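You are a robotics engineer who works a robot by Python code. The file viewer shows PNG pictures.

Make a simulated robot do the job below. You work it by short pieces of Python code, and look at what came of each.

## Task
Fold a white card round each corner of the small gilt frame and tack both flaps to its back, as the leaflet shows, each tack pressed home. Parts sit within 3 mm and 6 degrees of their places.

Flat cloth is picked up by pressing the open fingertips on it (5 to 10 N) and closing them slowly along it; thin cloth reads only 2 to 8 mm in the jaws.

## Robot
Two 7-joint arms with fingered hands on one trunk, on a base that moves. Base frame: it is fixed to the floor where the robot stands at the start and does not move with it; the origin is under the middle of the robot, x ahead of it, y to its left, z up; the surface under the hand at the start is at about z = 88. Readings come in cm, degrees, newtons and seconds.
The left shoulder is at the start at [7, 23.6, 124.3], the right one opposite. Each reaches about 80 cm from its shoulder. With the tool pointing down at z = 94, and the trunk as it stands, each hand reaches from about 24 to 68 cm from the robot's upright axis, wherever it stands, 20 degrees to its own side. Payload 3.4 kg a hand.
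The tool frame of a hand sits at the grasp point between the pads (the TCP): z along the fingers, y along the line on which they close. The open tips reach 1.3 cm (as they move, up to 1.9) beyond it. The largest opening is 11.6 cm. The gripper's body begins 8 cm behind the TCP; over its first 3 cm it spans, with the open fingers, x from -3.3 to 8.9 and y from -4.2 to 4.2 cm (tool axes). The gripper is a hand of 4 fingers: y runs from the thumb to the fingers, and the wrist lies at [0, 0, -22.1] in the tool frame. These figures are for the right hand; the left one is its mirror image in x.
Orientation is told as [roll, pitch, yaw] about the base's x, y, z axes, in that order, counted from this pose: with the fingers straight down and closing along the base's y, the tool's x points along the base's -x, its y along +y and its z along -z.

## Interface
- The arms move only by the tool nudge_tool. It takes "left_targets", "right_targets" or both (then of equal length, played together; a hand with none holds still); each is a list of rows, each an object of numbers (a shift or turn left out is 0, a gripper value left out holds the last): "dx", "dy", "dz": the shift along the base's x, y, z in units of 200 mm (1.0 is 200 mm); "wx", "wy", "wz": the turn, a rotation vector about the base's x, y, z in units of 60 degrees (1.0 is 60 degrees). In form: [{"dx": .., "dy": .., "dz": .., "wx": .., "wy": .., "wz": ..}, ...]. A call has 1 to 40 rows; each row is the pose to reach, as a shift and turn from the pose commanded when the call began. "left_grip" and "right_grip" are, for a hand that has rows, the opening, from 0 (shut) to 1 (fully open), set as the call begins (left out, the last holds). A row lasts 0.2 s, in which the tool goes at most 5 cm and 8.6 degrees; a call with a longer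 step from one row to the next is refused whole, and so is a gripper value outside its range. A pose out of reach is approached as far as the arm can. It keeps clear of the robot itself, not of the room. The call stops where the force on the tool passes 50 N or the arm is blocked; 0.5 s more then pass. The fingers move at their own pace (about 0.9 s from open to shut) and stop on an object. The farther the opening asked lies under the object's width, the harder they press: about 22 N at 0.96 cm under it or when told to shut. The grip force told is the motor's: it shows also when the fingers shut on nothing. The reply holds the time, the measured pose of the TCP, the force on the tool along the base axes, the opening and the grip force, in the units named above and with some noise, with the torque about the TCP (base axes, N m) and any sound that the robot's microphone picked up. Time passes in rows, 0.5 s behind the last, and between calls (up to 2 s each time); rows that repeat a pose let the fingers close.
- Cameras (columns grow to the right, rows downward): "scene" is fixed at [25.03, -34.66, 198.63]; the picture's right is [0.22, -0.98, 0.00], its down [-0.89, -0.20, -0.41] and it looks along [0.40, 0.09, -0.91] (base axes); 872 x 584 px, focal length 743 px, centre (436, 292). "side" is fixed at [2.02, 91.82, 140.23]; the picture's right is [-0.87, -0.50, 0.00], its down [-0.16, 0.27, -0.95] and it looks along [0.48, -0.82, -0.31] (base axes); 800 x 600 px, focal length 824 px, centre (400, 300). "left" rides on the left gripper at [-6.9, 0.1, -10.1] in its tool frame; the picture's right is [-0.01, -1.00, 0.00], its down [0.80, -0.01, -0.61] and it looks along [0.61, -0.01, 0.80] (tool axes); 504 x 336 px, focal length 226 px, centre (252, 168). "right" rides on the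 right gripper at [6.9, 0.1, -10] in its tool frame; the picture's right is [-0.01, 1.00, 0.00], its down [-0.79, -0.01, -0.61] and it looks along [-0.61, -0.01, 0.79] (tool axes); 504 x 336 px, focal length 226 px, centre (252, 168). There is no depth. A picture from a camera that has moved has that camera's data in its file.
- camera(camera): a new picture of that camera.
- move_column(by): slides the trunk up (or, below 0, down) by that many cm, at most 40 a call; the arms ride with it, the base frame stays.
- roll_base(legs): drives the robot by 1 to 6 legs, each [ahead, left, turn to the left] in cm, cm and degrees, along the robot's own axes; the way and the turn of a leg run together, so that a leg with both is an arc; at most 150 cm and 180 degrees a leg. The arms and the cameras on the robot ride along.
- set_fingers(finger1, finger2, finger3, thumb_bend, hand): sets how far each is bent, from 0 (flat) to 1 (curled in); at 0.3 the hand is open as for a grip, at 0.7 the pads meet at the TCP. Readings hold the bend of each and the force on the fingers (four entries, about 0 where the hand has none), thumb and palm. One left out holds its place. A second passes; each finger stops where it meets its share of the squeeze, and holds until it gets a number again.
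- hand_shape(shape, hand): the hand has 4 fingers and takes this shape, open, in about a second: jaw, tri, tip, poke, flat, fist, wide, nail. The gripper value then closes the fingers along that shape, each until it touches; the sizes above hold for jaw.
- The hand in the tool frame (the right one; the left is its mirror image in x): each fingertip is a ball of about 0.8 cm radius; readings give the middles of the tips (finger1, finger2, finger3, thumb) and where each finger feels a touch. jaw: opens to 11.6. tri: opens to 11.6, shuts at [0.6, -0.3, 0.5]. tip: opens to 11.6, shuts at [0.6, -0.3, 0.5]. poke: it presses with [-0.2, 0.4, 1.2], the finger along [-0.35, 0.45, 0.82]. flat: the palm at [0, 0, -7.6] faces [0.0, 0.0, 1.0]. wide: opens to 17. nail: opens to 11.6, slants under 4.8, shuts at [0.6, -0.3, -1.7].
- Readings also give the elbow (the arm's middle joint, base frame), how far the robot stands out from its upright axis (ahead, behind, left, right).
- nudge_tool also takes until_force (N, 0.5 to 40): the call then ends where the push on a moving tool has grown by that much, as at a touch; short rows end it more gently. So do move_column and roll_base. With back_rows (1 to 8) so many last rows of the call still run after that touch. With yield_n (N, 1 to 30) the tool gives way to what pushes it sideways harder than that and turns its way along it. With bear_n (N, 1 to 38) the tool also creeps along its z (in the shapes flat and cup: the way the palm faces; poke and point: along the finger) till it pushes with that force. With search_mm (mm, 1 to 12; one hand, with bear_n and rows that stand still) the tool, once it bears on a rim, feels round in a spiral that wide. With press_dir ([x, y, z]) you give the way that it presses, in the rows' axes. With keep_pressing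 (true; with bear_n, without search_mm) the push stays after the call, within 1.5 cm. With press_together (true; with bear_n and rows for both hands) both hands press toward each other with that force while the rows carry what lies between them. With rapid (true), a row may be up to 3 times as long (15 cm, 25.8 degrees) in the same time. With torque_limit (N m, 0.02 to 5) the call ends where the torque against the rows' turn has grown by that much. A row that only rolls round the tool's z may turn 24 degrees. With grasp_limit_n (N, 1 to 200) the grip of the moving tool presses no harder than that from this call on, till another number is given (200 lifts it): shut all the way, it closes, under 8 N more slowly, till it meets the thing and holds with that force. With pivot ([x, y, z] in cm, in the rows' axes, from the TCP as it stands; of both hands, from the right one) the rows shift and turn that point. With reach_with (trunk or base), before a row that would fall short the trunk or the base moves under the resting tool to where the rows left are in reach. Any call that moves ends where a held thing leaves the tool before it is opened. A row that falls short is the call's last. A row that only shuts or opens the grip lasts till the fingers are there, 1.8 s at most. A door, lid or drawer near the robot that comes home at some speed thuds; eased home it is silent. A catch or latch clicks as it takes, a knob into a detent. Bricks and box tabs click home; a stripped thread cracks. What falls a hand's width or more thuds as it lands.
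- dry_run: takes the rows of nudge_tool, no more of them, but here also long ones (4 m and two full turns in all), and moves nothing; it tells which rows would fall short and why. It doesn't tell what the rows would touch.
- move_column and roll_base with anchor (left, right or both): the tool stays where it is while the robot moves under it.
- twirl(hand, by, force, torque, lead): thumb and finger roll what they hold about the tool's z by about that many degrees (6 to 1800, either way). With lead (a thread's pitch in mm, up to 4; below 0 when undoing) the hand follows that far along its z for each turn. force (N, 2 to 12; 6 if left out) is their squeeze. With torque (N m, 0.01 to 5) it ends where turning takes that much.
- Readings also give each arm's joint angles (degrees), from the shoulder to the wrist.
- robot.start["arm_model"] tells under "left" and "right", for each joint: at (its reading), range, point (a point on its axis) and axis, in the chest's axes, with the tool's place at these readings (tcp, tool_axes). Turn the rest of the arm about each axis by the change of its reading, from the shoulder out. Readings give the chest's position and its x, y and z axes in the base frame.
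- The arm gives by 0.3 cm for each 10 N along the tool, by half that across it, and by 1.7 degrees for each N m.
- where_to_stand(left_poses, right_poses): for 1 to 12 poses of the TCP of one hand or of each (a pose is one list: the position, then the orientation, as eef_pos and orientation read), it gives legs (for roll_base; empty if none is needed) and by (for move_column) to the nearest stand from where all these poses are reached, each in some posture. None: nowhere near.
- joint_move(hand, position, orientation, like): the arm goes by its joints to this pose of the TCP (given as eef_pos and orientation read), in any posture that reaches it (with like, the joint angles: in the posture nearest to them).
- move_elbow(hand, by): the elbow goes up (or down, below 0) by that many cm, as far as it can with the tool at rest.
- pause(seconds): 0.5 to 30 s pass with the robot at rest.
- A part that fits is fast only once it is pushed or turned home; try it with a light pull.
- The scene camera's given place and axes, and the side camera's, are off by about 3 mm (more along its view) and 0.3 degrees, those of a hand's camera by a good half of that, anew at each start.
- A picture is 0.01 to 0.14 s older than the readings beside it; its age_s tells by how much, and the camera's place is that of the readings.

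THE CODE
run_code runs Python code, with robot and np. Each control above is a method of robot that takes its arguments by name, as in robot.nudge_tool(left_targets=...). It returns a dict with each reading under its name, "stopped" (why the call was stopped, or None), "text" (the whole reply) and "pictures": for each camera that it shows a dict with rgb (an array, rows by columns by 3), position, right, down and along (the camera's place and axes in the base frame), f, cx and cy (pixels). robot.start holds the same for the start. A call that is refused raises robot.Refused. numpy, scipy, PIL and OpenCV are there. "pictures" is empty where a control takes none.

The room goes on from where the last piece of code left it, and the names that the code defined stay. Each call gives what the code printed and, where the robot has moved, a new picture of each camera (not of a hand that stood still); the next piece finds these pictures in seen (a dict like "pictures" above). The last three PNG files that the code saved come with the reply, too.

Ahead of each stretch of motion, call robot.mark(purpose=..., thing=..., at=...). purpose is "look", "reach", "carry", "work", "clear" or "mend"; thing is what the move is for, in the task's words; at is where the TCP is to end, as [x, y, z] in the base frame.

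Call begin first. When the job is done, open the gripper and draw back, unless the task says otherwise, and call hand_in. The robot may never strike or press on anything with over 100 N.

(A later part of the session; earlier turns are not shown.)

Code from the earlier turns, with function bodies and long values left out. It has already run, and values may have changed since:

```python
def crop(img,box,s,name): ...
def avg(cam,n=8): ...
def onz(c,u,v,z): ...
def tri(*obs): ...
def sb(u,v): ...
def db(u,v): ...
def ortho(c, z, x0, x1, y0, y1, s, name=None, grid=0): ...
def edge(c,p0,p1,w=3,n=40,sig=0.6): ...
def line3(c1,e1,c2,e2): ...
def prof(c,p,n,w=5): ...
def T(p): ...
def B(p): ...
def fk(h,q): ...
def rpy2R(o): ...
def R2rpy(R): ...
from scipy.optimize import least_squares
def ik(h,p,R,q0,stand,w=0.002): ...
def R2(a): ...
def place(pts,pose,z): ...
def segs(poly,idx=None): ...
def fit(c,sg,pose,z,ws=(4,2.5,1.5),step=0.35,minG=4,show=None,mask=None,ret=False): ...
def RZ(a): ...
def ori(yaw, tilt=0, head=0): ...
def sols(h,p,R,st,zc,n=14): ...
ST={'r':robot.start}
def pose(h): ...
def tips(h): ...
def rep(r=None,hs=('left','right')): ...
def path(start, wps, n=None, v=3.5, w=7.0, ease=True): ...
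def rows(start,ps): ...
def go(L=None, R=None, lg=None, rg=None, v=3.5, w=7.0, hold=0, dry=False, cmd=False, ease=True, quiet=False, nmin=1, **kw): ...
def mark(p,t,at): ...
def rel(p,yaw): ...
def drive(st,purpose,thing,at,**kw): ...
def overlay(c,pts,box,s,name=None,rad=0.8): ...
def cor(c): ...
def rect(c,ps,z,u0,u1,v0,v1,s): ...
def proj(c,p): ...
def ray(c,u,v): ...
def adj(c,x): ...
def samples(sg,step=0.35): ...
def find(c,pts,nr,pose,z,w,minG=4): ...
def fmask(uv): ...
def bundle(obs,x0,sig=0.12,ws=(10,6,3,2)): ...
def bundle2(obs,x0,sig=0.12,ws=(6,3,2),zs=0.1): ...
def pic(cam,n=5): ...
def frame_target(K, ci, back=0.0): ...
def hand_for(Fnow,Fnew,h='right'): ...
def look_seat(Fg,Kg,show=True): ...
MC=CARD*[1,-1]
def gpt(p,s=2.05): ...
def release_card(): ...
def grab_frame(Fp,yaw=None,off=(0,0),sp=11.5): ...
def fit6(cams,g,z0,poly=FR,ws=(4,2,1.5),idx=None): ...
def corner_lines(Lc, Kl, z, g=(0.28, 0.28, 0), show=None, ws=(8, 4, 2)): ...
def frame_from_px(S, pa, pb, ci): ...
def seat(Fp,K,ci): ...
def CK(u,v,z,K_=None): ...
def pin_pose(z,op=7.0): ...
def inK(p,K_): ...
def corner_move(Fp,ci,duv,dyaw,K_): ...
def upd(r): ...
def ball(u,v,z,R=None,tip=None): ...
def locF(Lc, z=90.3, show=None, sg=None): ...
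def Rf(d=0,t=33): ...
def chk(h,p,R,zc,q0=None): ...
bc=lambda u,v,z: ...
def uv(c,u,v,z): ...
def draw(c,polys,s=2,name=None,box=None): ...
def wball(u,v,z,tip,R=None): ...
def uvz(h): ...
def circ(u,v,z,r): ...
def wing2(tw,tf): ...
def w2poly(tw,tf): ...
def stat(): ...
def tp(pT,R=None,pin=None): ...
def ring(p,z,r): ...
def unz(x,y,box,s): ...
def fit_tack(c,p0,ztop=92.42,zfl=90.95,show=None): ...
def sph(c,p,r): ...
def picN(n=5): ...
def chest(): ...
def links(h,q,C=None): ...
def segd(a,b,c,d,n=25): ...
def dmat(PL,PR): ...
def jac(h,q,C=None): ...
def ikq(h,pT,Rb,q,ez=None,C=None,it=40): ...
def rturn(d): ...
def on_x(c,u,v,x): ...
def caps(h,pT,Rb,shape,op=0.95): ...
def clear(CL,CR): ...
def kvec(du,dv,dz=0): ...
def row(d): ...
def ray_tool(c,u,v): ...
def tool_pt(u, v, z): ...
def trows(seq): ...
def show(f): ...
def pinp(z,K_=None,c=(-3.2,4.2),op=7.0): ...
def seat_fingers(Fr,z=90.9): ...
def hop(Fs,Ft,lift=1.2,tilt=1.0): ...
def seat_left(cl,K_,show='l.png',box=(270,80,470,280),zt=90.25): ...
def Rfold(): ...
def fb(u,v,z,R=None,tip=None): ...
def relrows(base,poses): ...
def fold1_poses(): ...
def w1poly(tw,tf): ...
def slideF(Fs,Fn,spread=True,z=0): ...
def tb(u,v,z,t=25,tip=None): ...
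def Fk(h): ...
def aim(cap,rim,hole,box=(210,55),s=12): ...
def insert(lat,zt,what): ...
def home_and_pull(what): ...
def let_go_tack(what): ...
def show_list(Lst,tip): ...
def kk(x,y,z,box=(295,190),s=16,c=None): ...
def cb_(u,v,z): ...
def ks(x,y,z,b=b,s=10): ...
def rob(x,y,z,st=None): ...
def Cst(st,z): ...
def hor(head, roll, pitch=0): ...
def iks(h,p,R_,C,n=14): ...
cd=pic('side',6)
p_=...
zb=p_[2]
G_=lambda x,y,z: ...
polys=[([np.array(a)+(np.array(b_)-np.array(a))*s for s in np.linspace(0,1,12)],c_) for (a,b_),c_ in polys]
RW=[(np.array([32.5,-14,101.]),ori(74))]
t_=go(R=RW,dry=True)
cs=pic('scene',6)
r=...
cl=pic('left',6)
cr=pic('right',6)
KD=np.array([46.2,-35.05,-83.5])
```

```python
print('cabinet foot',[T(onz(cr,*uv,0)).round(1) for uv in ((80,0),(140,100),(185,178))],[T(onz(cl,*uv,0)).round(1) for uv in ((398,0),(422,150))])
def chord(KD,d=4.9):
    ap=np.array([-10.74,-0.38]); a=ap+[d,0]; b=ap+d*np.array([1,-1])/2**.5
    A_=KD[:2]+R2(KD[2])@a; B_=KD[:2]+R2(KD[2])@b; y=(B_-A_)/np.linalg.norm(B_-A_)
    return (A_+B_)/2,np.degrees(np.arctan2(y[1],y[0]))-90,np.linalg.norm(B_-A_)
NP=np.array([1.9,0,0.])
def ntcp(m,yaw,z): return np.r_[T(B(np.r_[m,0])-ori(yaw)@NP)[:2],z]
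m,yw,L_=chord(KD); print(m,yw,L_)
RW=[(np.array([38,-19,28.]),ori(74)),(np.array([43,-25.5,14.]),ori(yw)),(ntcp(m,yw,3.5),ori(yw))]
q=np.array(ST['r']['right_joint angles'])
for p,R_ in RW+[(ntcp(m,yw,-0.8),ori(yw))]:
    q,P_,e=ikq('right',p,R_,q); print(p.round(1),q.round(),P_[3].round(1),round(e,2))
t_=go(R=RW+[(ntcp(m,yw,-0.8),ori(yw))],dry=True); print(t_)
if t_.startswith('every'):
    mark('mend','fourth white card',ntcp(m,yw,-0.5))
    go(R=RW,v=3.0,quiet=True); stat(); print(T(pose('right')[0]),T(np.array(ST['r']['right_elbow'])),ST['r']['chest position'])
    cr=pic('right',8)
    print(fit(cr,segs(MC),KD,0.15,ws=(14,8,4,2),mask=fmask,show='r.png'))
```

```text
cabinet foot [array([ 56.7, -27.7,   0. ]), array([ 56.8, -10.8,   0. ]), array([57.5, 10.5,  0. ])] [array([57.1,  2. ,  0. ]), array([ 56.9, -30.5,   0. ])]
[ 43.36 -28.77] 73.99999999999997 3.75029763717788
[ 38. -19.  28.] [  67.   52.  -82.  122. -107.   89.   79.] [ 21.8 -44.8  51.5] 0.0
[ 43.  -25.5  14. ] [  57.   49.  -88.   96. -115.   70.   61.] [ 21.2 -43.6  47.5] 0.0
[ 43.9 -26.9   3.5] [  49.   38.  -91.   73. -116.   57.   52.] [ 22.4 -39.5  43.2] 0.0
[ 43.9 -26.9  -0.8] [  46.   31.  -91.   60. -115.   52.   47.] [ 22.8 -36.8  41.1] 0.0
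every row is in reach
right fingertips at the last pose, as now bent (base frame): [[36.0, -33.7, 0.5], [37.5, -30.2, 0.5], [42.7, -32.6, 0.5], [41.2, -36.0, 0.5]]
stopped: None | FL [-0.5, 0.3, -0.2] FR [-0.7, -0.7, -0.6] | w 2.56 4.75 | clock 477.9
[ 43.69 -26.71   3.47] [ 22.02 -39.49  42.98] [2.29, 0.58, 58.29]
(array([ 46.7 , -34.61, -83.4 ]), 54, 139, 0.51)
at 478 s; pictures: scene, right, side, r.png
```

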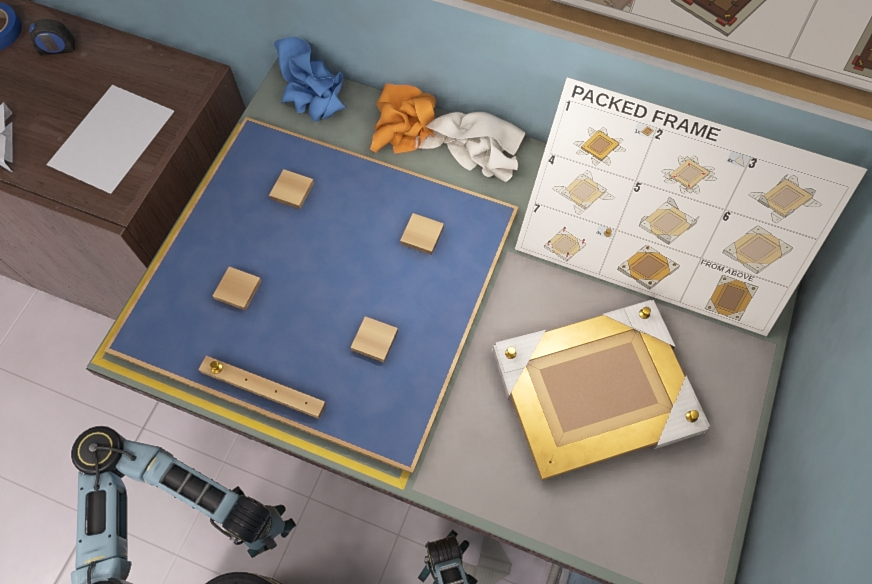

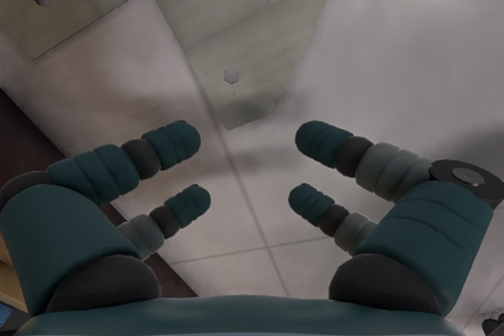

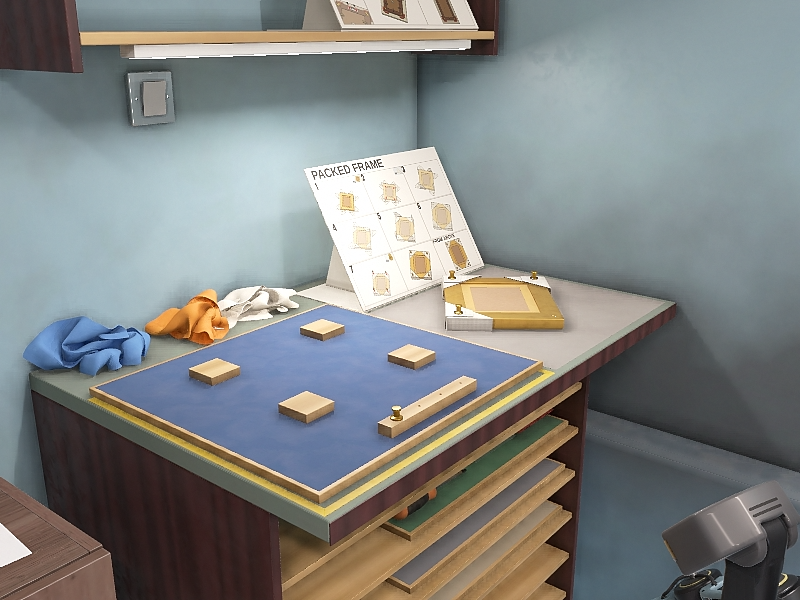

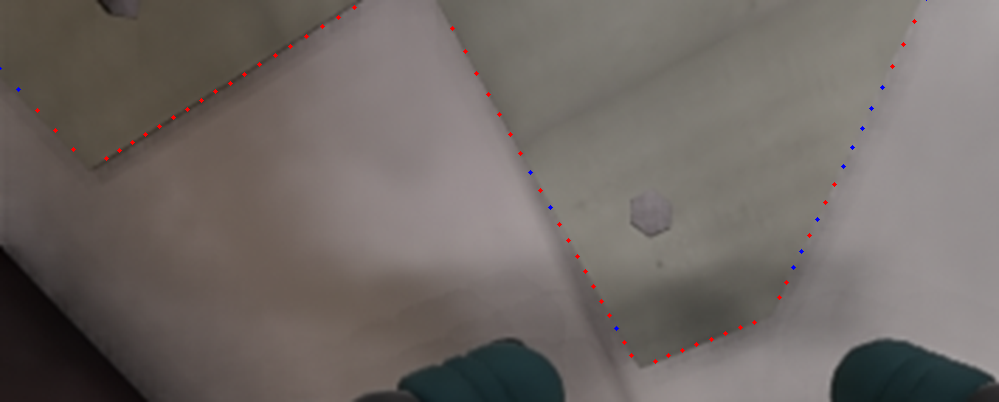

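```python
def enh(c,lo=None,hi=None):
    c=dict(c); im=c['rgb'].astype(float); lo=np.percentile(im,3) if lo is None else lo; hi=np.percentile(im,99) if hi is None else hi
    c['rgb']=np.clip((im-lo)/(hi-lo)*255,0,255).astype(np.uint8); return c
cr=pic('right',24); ce=enh(cr)
for z in (-0.2,0.0,0.15,0.3,0.5): print(z,fit(ce,segs(MC),np.array([46.7,-34.6,-83.4]),z,ws=(6,4,2),mask=lambda uv:(uv[:,1]<118)|((uv[:,0]>205)&(uv[:,0]<293)),step=0.2,minG=3))
tt=tips('right'); print(tt,ST['r']['right_fingertips'])
pl=[]
for t in tt:
    d=B(t)-cr['position']; d/=np.linalg.norm(d); a=np.cross(d,[0,0,1.]); a/=np.linalg.norm(a); b_=np.cross(d,a)
    pl.append(([T(B(t)+0.8*(np.cos(s)*a+np.sin(s)*b_)) for s in np.linspace(0,2*np.pi,30)],(255,0,0)))
draw(ce,pl,5,'r.png',(130,40,370,240));
```

```text
-0.2 (array([ 46.82, -34.68, -83.33]), 68, 237, 0.37)
0.0 (array([ 46.69, -34.61, -83.79]), 100, 237, 0.72)
0.15 (array([ 46.69, -34.6 , -83.53]), 106, 237, 0.58)
0.3 (array([ 46.67, -34.62, -83.21]), 104, 237, 0.34)
0.5 (array([ 46.63, -34.66, -82.54]), 84, 237, 0.34)
[[ 40.5  -27.78   4.94]
 [ 41.43 -24.09   4.89]
 [ 46.97 -25.74   4.91]
 [ 45.98 -29.24   4.81]] [[1.91, 2.78, -1.46], [-1.9, 2.9, -1.42], [-1.83, -2.88, -1.45], [1.81, -2.89, -1.34]]
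at 478 s; pictures: r.png
```

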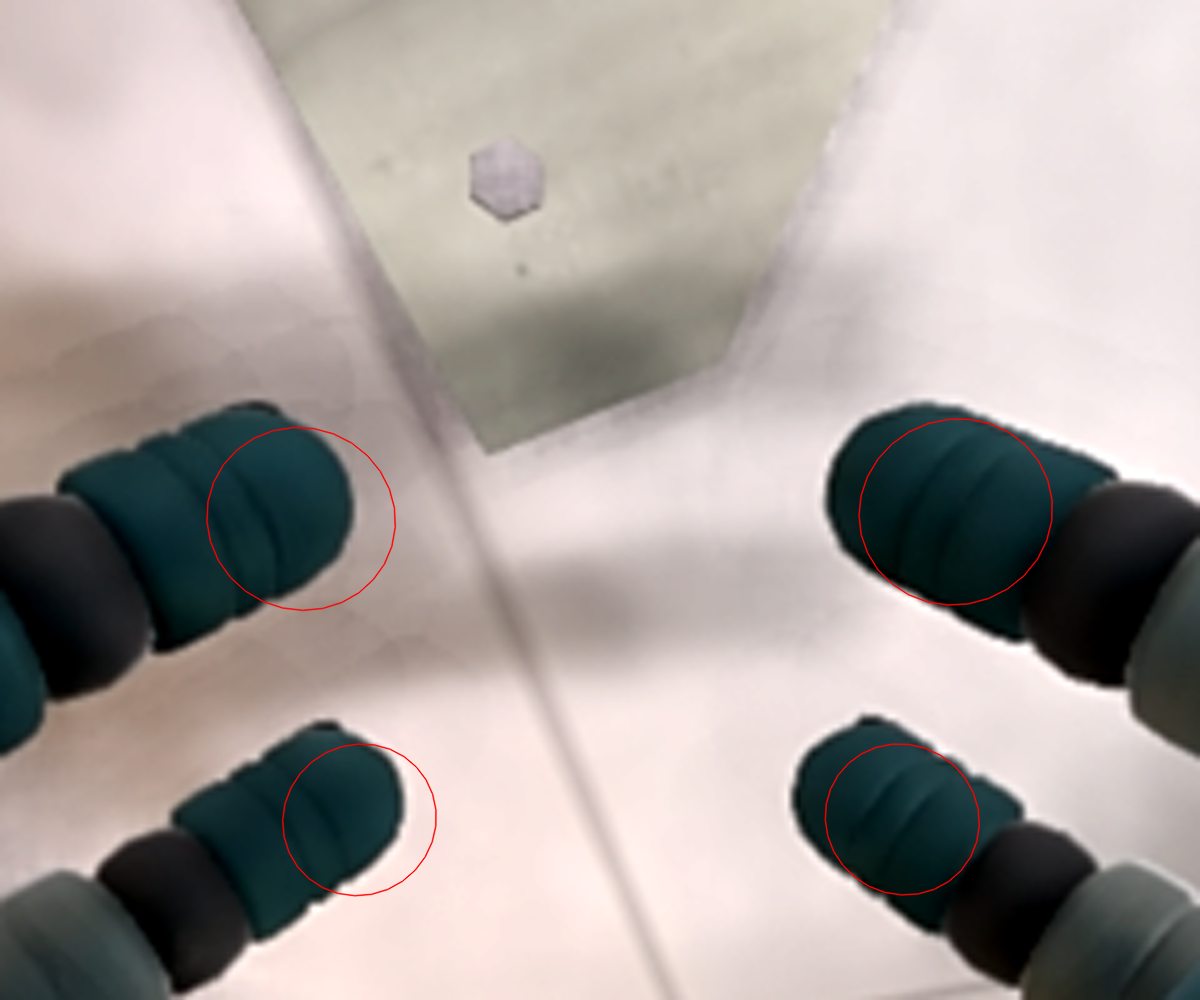

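```python
c0=avg('right',24)
obs=np.array([unz(x,y,(130,40),5) for x,y in ((921,497),(868,797),(328,800),(261,497))])+0.5
P4=np.array([B(t) for t in tt])
def fN(x): return np.r_[(proj(adj(c0,np.r_[x,0,0]),P4)-obs).ravel()/0.7,x[:3]/0.2,x[3:]/0.25]
XRN=np.r_[least_squares(fN,np.zeros(6)).x,0,0]; print(XRN.round(3),fN(XRN[:6])[:8].round(1))
def picRN(n=10): return adj(avg('right',n),XRN)
cn=enh(adj(c0,XRN))
mk=lambda uv:(uv[:,1]<118)|((uv[:,0]>205)&(uv[:,0]<293))
for z in (0.0,0.15,0.3,0.45,0.6): print(z,fit(cn,segs(MC),np.array([46.5,-34.6,-83.4]),z,ws=(8,4,2),mask=mk,step=0.2,minG=3))
for z in (0.15,0.3):
    a,b_,c_,d_=[T(onz(cn,*(np.array(unz(x,y,(130,40),5))+0.5),z)) for x,y in ((487,455),(725,363),(240,0),(893,0))]
    print(z,a,b_,np.linalg.norm(a-b_),np.degrees(np.arctan2(*(a-c_)[1::-1])),np.degrees(np.arctan2(*(b_-d_)[1::-1])))
```

```text
[ 0.31  0.07  0.29 -0.15  0.17 -0.13  0.    0.  ] [-1.1 -1.4  0.5  1.2  0.   0.2  1.   0.3]
0.0 (array([ 46.49, -34.25, -84.66]), 87, 237, 0.86)
0.15 (array([ 46.47, -34.35, -83.45]), 105, 237, 0.55)
0.3 (array([ 46.45, -34.34, -83.28]), 104, 237, 0.46)
0.45 (array([ 46.42, -34.38, -82.81]), 97, 237, 0.18)
0.6 (array([ 46.35, -34.35, -82.97]), 96, 237, 0.43)
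0.15 [ 45.19 -26.87   0.15] [ 41.9  -27.24   0.15] 3.309159212566922 96.53028505142231 53.23923635600912
0.3 [ 45.15 -26.94   0.3 ] [ 41.9  -27.31   0.3 ] 3.2717522470635023 96.53028505142231 53.23923635600933
at 478 s; pictures: none, as the robot has not moved
```

```python
KD=np.array([46.43,-34.37,-83.1]); m,yw,L_=chord(KD,5.0); print(m,yw,L_)
go(R=[(ntcp(m,yw,1.8),ori(yw)),(ntcp(m,yw,0.55),ori(yw))],v=1.0,quiet=True); stat(); print(T(pose('right')[0]),ST['r']['right_orientation'],ST['r']['right_fingertips'])
cn=enh(picRN(20))
mk=lambda uv:(uv[:,1]<118)|((uv[:,0]>205)&(uv[:,0]<293))
for z in (0.15,0.3,0.45): print(z,fit(cn,segs(MC),KD,z,ws=(8,4,2),mask=mk,step=0.2,minG=3))
tt=tips('right'); print(tt)
draw(cn,[([np.r_[t[:2]+0.55*np.array([np.cos(s),np.sin(s)]),0.35] for s in np.linspace(0,6.3,20)],(255,0,0)) for t in tt],5,'r.png',(130,40,370,240));
```

```text
[ 43.52 -28.2 ] 74.40000000000003 3.8268343236508975
stopped: None | FL [0.4, -0.7, -0.4] FR [0.5, 1.3, 0.6] | w 2.56 4.75 | clock 480.1
[ 44.35 -26.42   0.52] [0.3, 0.2, 65.7] [[1.91, 2.78, -1.46], [-1.9, 2.9, -1.42], [-1.83, -2.88, -1.45], [1.81, -2.89, -1.34]]
0.15 (array([ 46.38, -34.36, -82.74]), 89, 237, 0.43)
0.3 (array([ 46.33, -34.34, -82.55]), 72, 237, 0.29)
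0.45 (array([ 46.43, -34.38, -81.3 ]), 76, 237, 0.79)
[[ 41.16 -27.51   2.  ]
 [ 42.07 -23.81   1.95]
 [ 47.62 -25.43   1.95]
 [ 46.65 -28.94   1.85]]
at 480 s; pictures: scene, right, side, r.png
```

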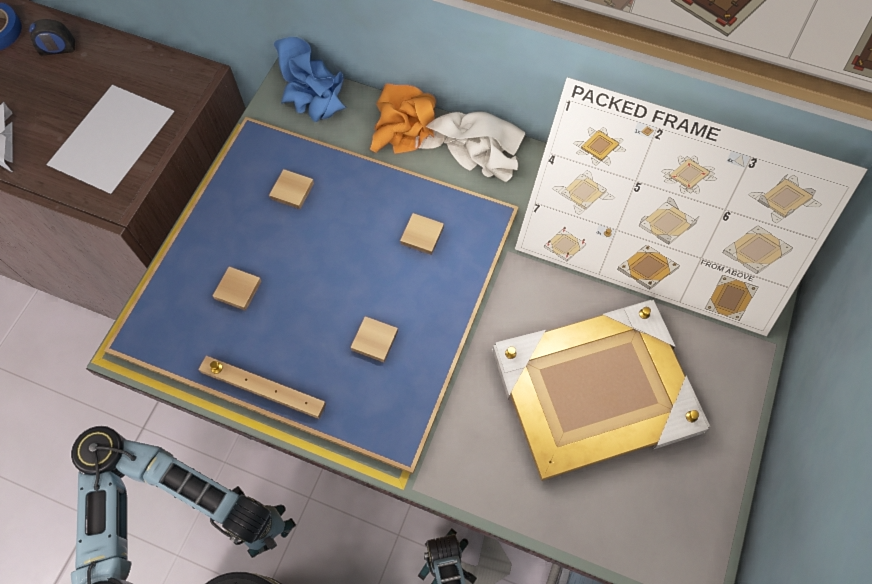

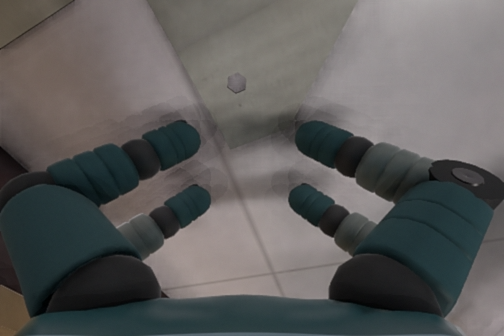

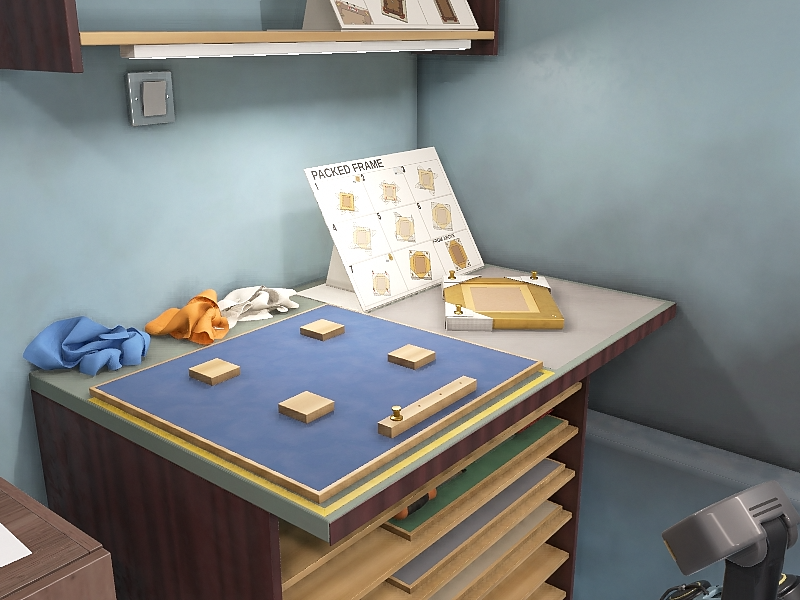

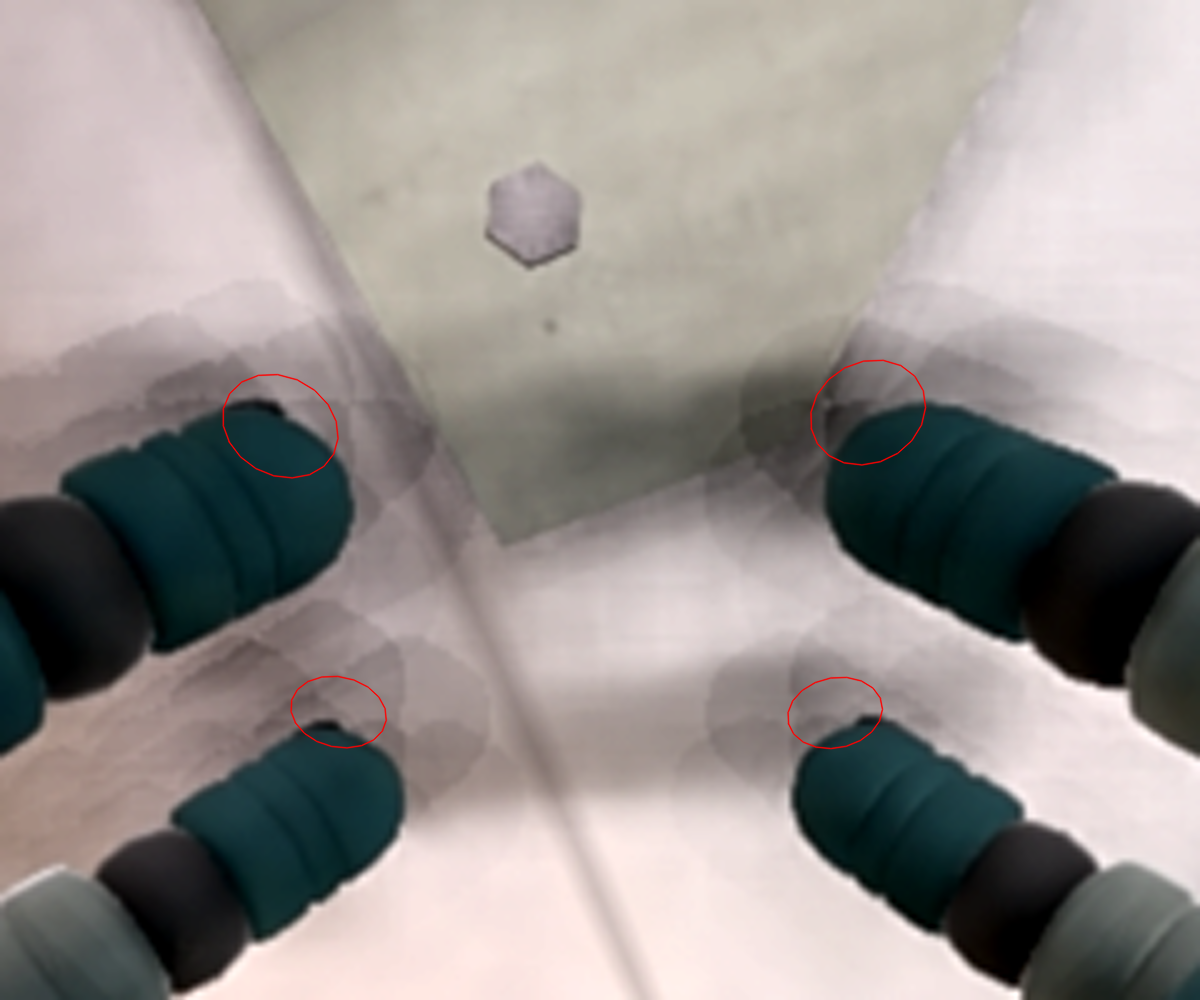

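```python
def trowsR(seq):
    p_,R_=pose('right'); return [row(R_@np.array(s,float)) for s in seq]
seq=[(0.06,0.25,0.1),(0.1,0.42,0.3)]+[(0.1,0.42,z) for z in np.arange(0.5,1.75,0.15)]
r=robot.nudge_tool(right_targets=trowsR(seq),until_force=2.5); upd(r); stat(); print(T(pose('right')[0]),r['right_orientation'],r['right_fingertips'],r.get('right_touch'),r['right_finger forces'])
cn=enh(picRN(16)); draw(cn,[],5,'r.png',(130,40,370,240));
```

```text
stopped: stopped in row 8 (right hand): the force on the tool changed by as much as was asked; the commanded pose now lies on the row's line, as far along as the tool got | FL [0.6, -0.7, 0.5] FR [-0.5, -0.1, 1.1] | w 2.56 4.71 | clock 482.3
[ 43.91 -26.5   -0.37] [0.2, 0.2, 65.7] [[1.91, 2.78, -1.46], [-1.9, 2.9, -1.42], [-1.83, -2.88, -1.45], [1.86, -2.92, -1.47]] [None, None, None, [2.06, -2.92, -0.28]] [0.0, 0.0, 0.0, 0.0, 0.9, 0.0]
at 482 s; pictures: scene, right, side, r.png
```

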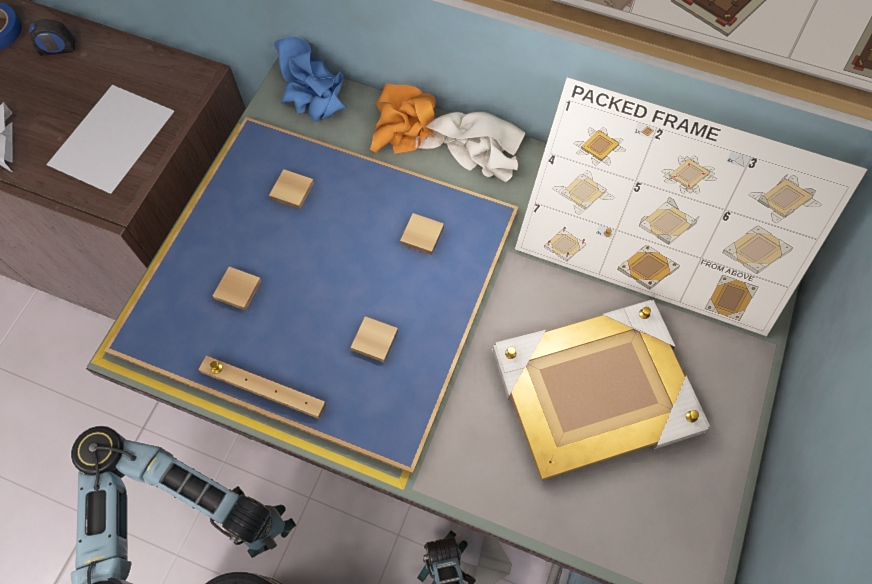

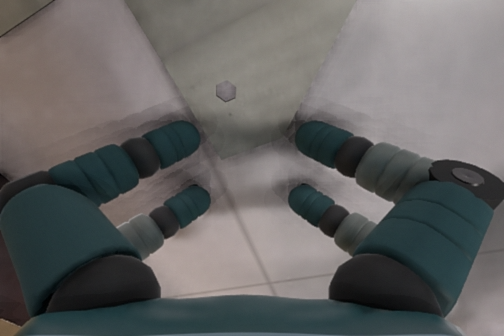

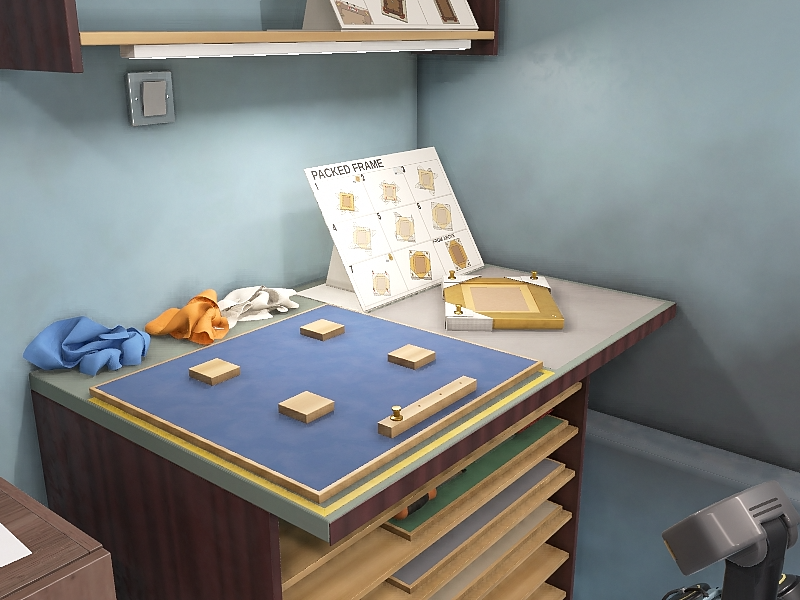

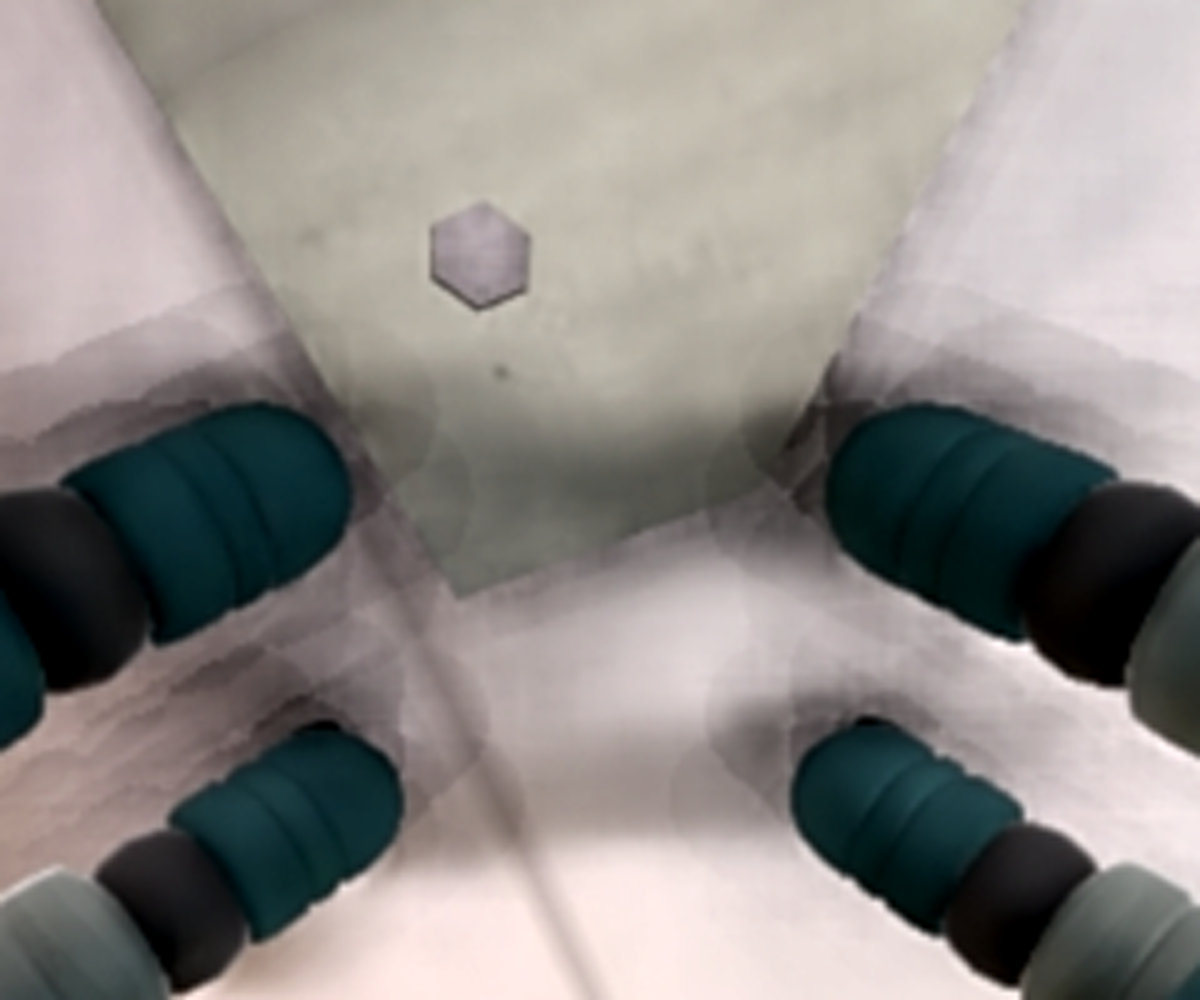

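```python
r=robot.nudge_tool(right_targets=[{}]*3,bear_n=3.5); upd(r); stat(); print(T(pose('right')[0]),r['right_fingertips'],r.get('right_touch'),r['right_finger forces'])
ff=r['right_finger forces']
if ff[0]>0.2 and ff[4]>0.2:
    r=robot.nudge_tool(right_targets=[{}]*4,right_grip=0,grasp_limit_n=5,bear_n=3); upd(r); stat(); print(T(pose('right')[0]),r['right_fingertips'],r.get('right_touch'),r['right_finger forces'])
cn=enh(picRN(8)); draw(cn,[],5,'r.png',(130,40,370,240));
```

```text
stopped: None | FL [-0.5, 0.1, 0.3] FR [1.8, 0.6, 3.0] | w 2.56 4.8 | clock 483.2
[ 43.95 -26.35  -0.35] [[1.91, 2.78, -1.46], [-1.9, 2.9, -1.42], [-1.83, -2.88, -1.45], [1.85, -2.86, -1.34]] [None, None, None, [2.15, -2.92, -0.33]] [0.0, 0.1, 0.0, 0.1, 3.5, 0.1]
at 483 s; pictures: scene, side, r.png
```

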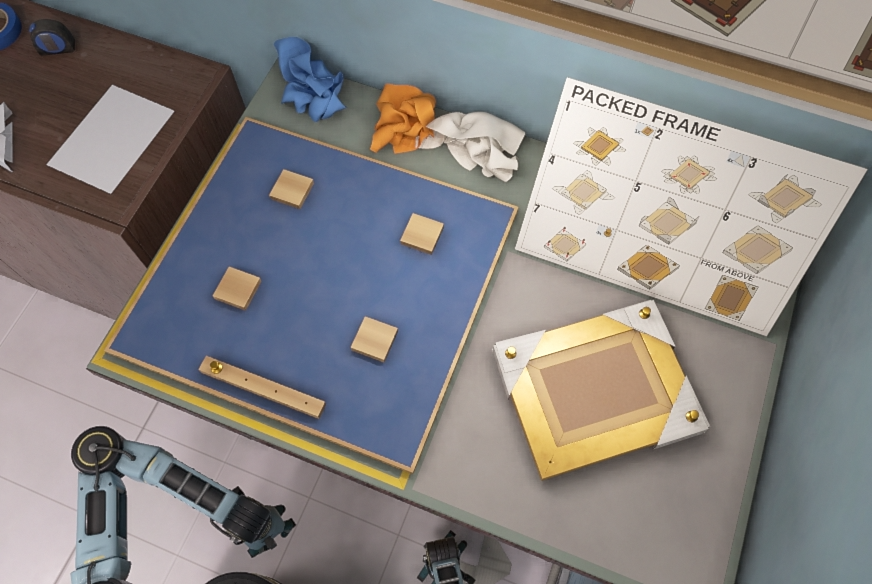

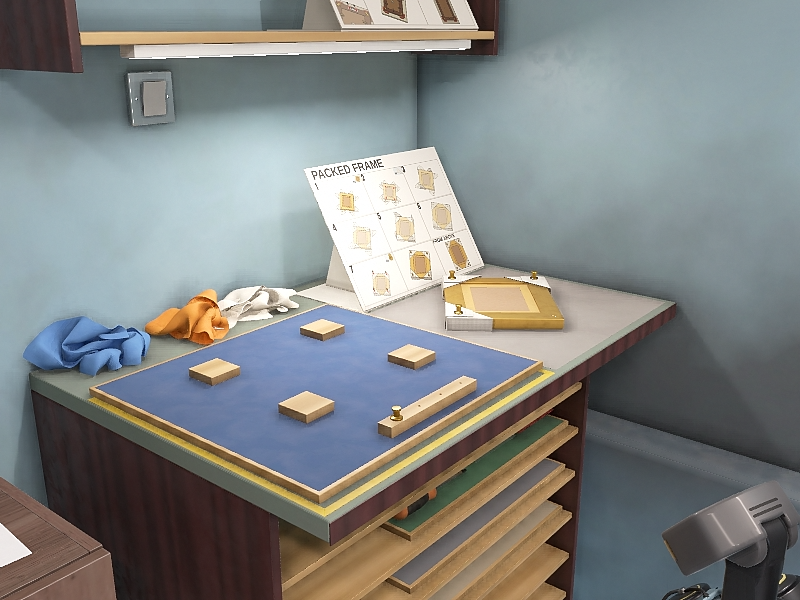

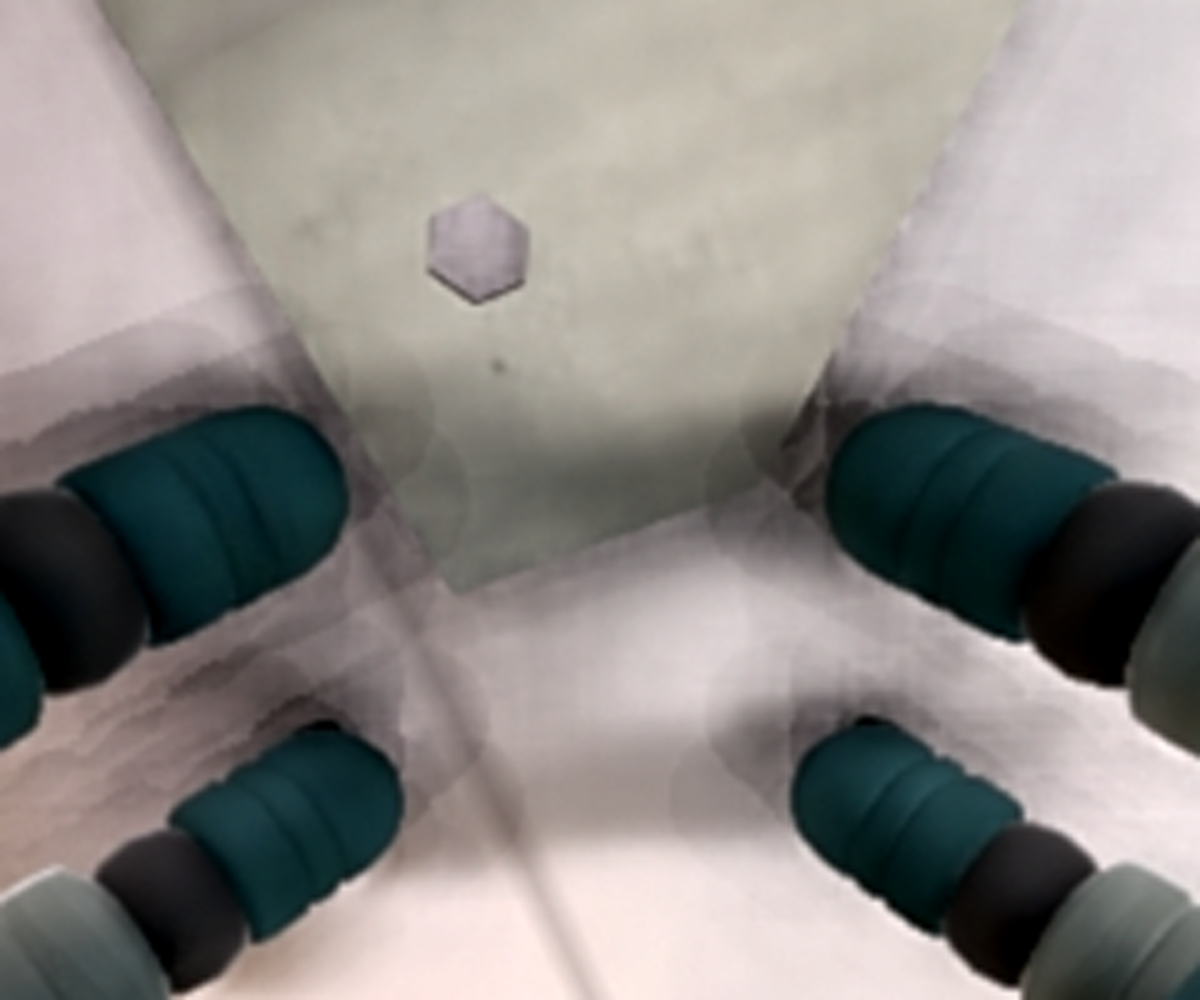

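```python
def tiltR(deg,axis,piv,n=3,**kw):
    p_,R_=pose('right'); w=R_@np.array(axis,float)*deg/60
    return upd(robot.nudge_tool(right_targets=[{'wx':float(w[0]*s),'wy':float(w[1]*s),'wz':float(w[2]*s)} for s in list(np.arange(1,n+1)/n)],pivot=(R_@np.array(piv,float)).tolist(),**kw))
r=tiltR(1.2,(1,0,0),(2.0,-2.9,-0.3),2,bear_n=3.5); stat(); print(T(pose('right')[0]),r['right_orientation'],r['right_fingertips'],r.get('right_touch'),r['right_finger forces'])
ff=r['right_finger forces']
if ff[0]>0.3 and ff[4]>0.3:
    r=robot.nudge_tool(right_targets=[{}]*4,right_grip=0,grasp_limit_n=5,bear_n=3); upd(r); stat(); print(T(pose('right')[0]),r['right_fingertips'],r.get('right_touch'),r['right_finger forces'])
cn=enh(picRN(8)); draw(cn,[],5,'r.png',(130,40,370,240));
```

```text
stopped: None | FL [-1.1, 0.5, -0.5] FR [0.6, 1.2, 3.3] | w 2.56 4.76 | clock 484.0
[ 43.92 -26.35  -0.4 ] [-1.1, 0.1, 65.9] [[1.91, 2.78, -1.46], [-1.94, 2.75, -1.44], [-1.83, -2.88, -1.45], [1.85, -2.86, -1.34]] [[1.82, 2.76, -0.6], [-1.86, 2.81, -0.52], None, None] [1.7, 1.7, 0.0, 0.0, 0.1, 0.1]
at 484 s; pictures: scene, side, r.png
```

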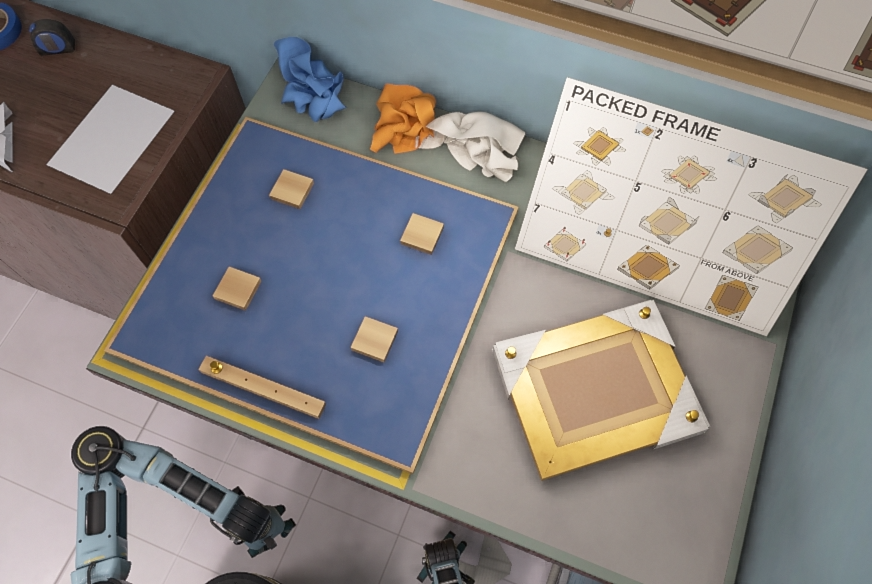

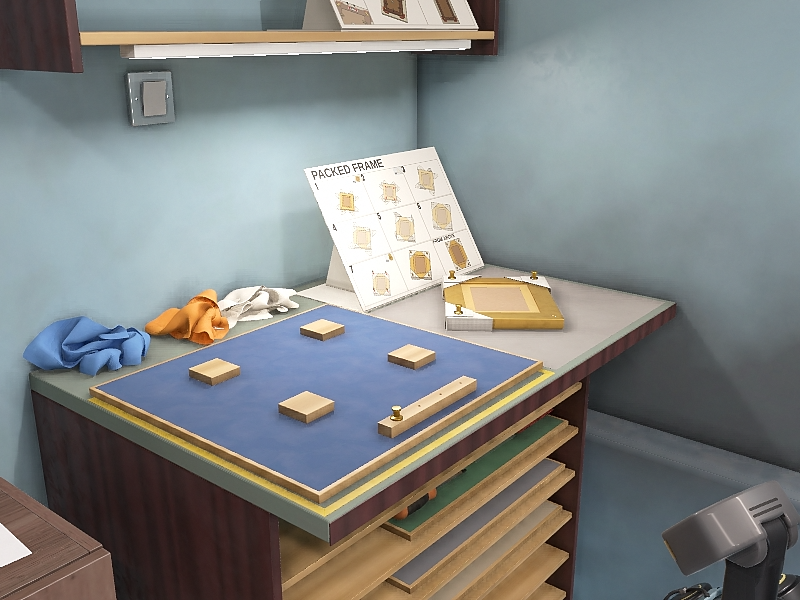

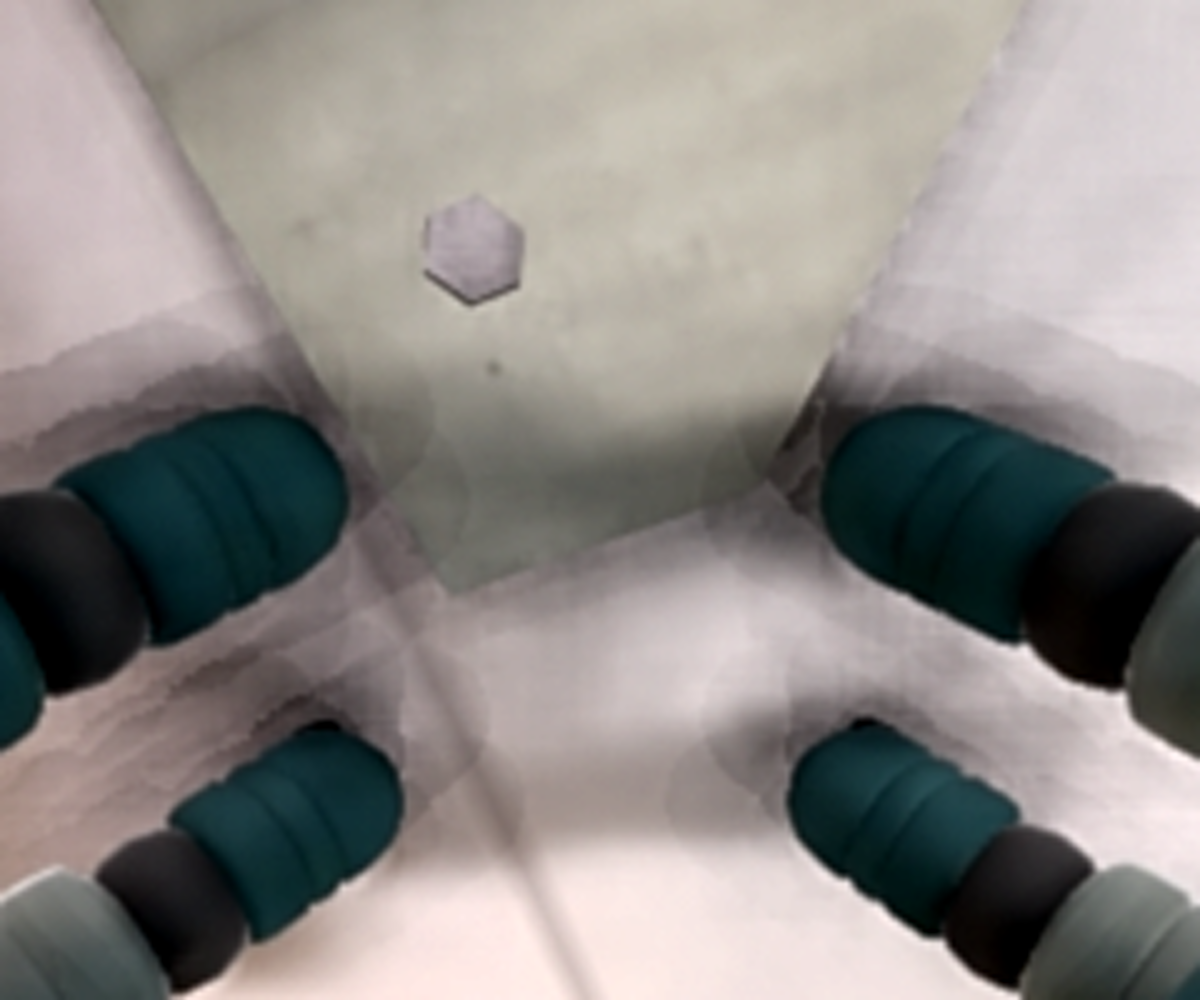

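```python
r=tiltR(-0.65,(1,0,0),(1.9,0,-0.4),2,bear_n=4.5); stat(); print(T(pose('right')[0]),r['right_orientation'],r.get('right_touch'),r['right_finger forces'])
ff=r['right_finger forces']
if ff[0]>0.25 and ff[4]>0.25:
    r=robot.nudge_tool(right_targets=[{}]*4,right_grip=0,grasp_limit_n=5,bear_n=3.5); upd(r); stat(); print(T(pose('right')[0]),r['right_fingertips'],r.get('right_touch'),r['right_finger forces'])
cn=enh(picRN(8)); draw(cn,[],5,'r.png',(130,40,370,240));
```

```text
stopped: None | FL [-0.3, 0.1, -0.3] FR [1.0, 0.1, 3.7] | w 2.56 4.76 | clock 485.0
[ 43.92 -26.4   -0.52] [-0.1, 0.2, 65.8] [[1.84, 2.79, -0.37], [-1.84, 2.88, -0.39], None, [2.39, -2.92, -0.35]] [1.0, 1.5, 0.1, 0.0, 1.3, 0.0]
stopped: None | FL [0.5, 0.6, 0.4] FR [0.0, 0.5, -0.3] | w 2.56 1.05 | clock 486.5
[ 43.85 -26.46  -0.55] [[1.92, 1.4, -1.73], [-1.84, 1.39, -1.75], [-1.97, -1.39, -1.67], [1.91, -1.24, -1.65]] None [0.0, 0.1, 0.1, 0.0, 0.1, 0.0]
at 487 s; pictures: scene, right, side, r.png
```

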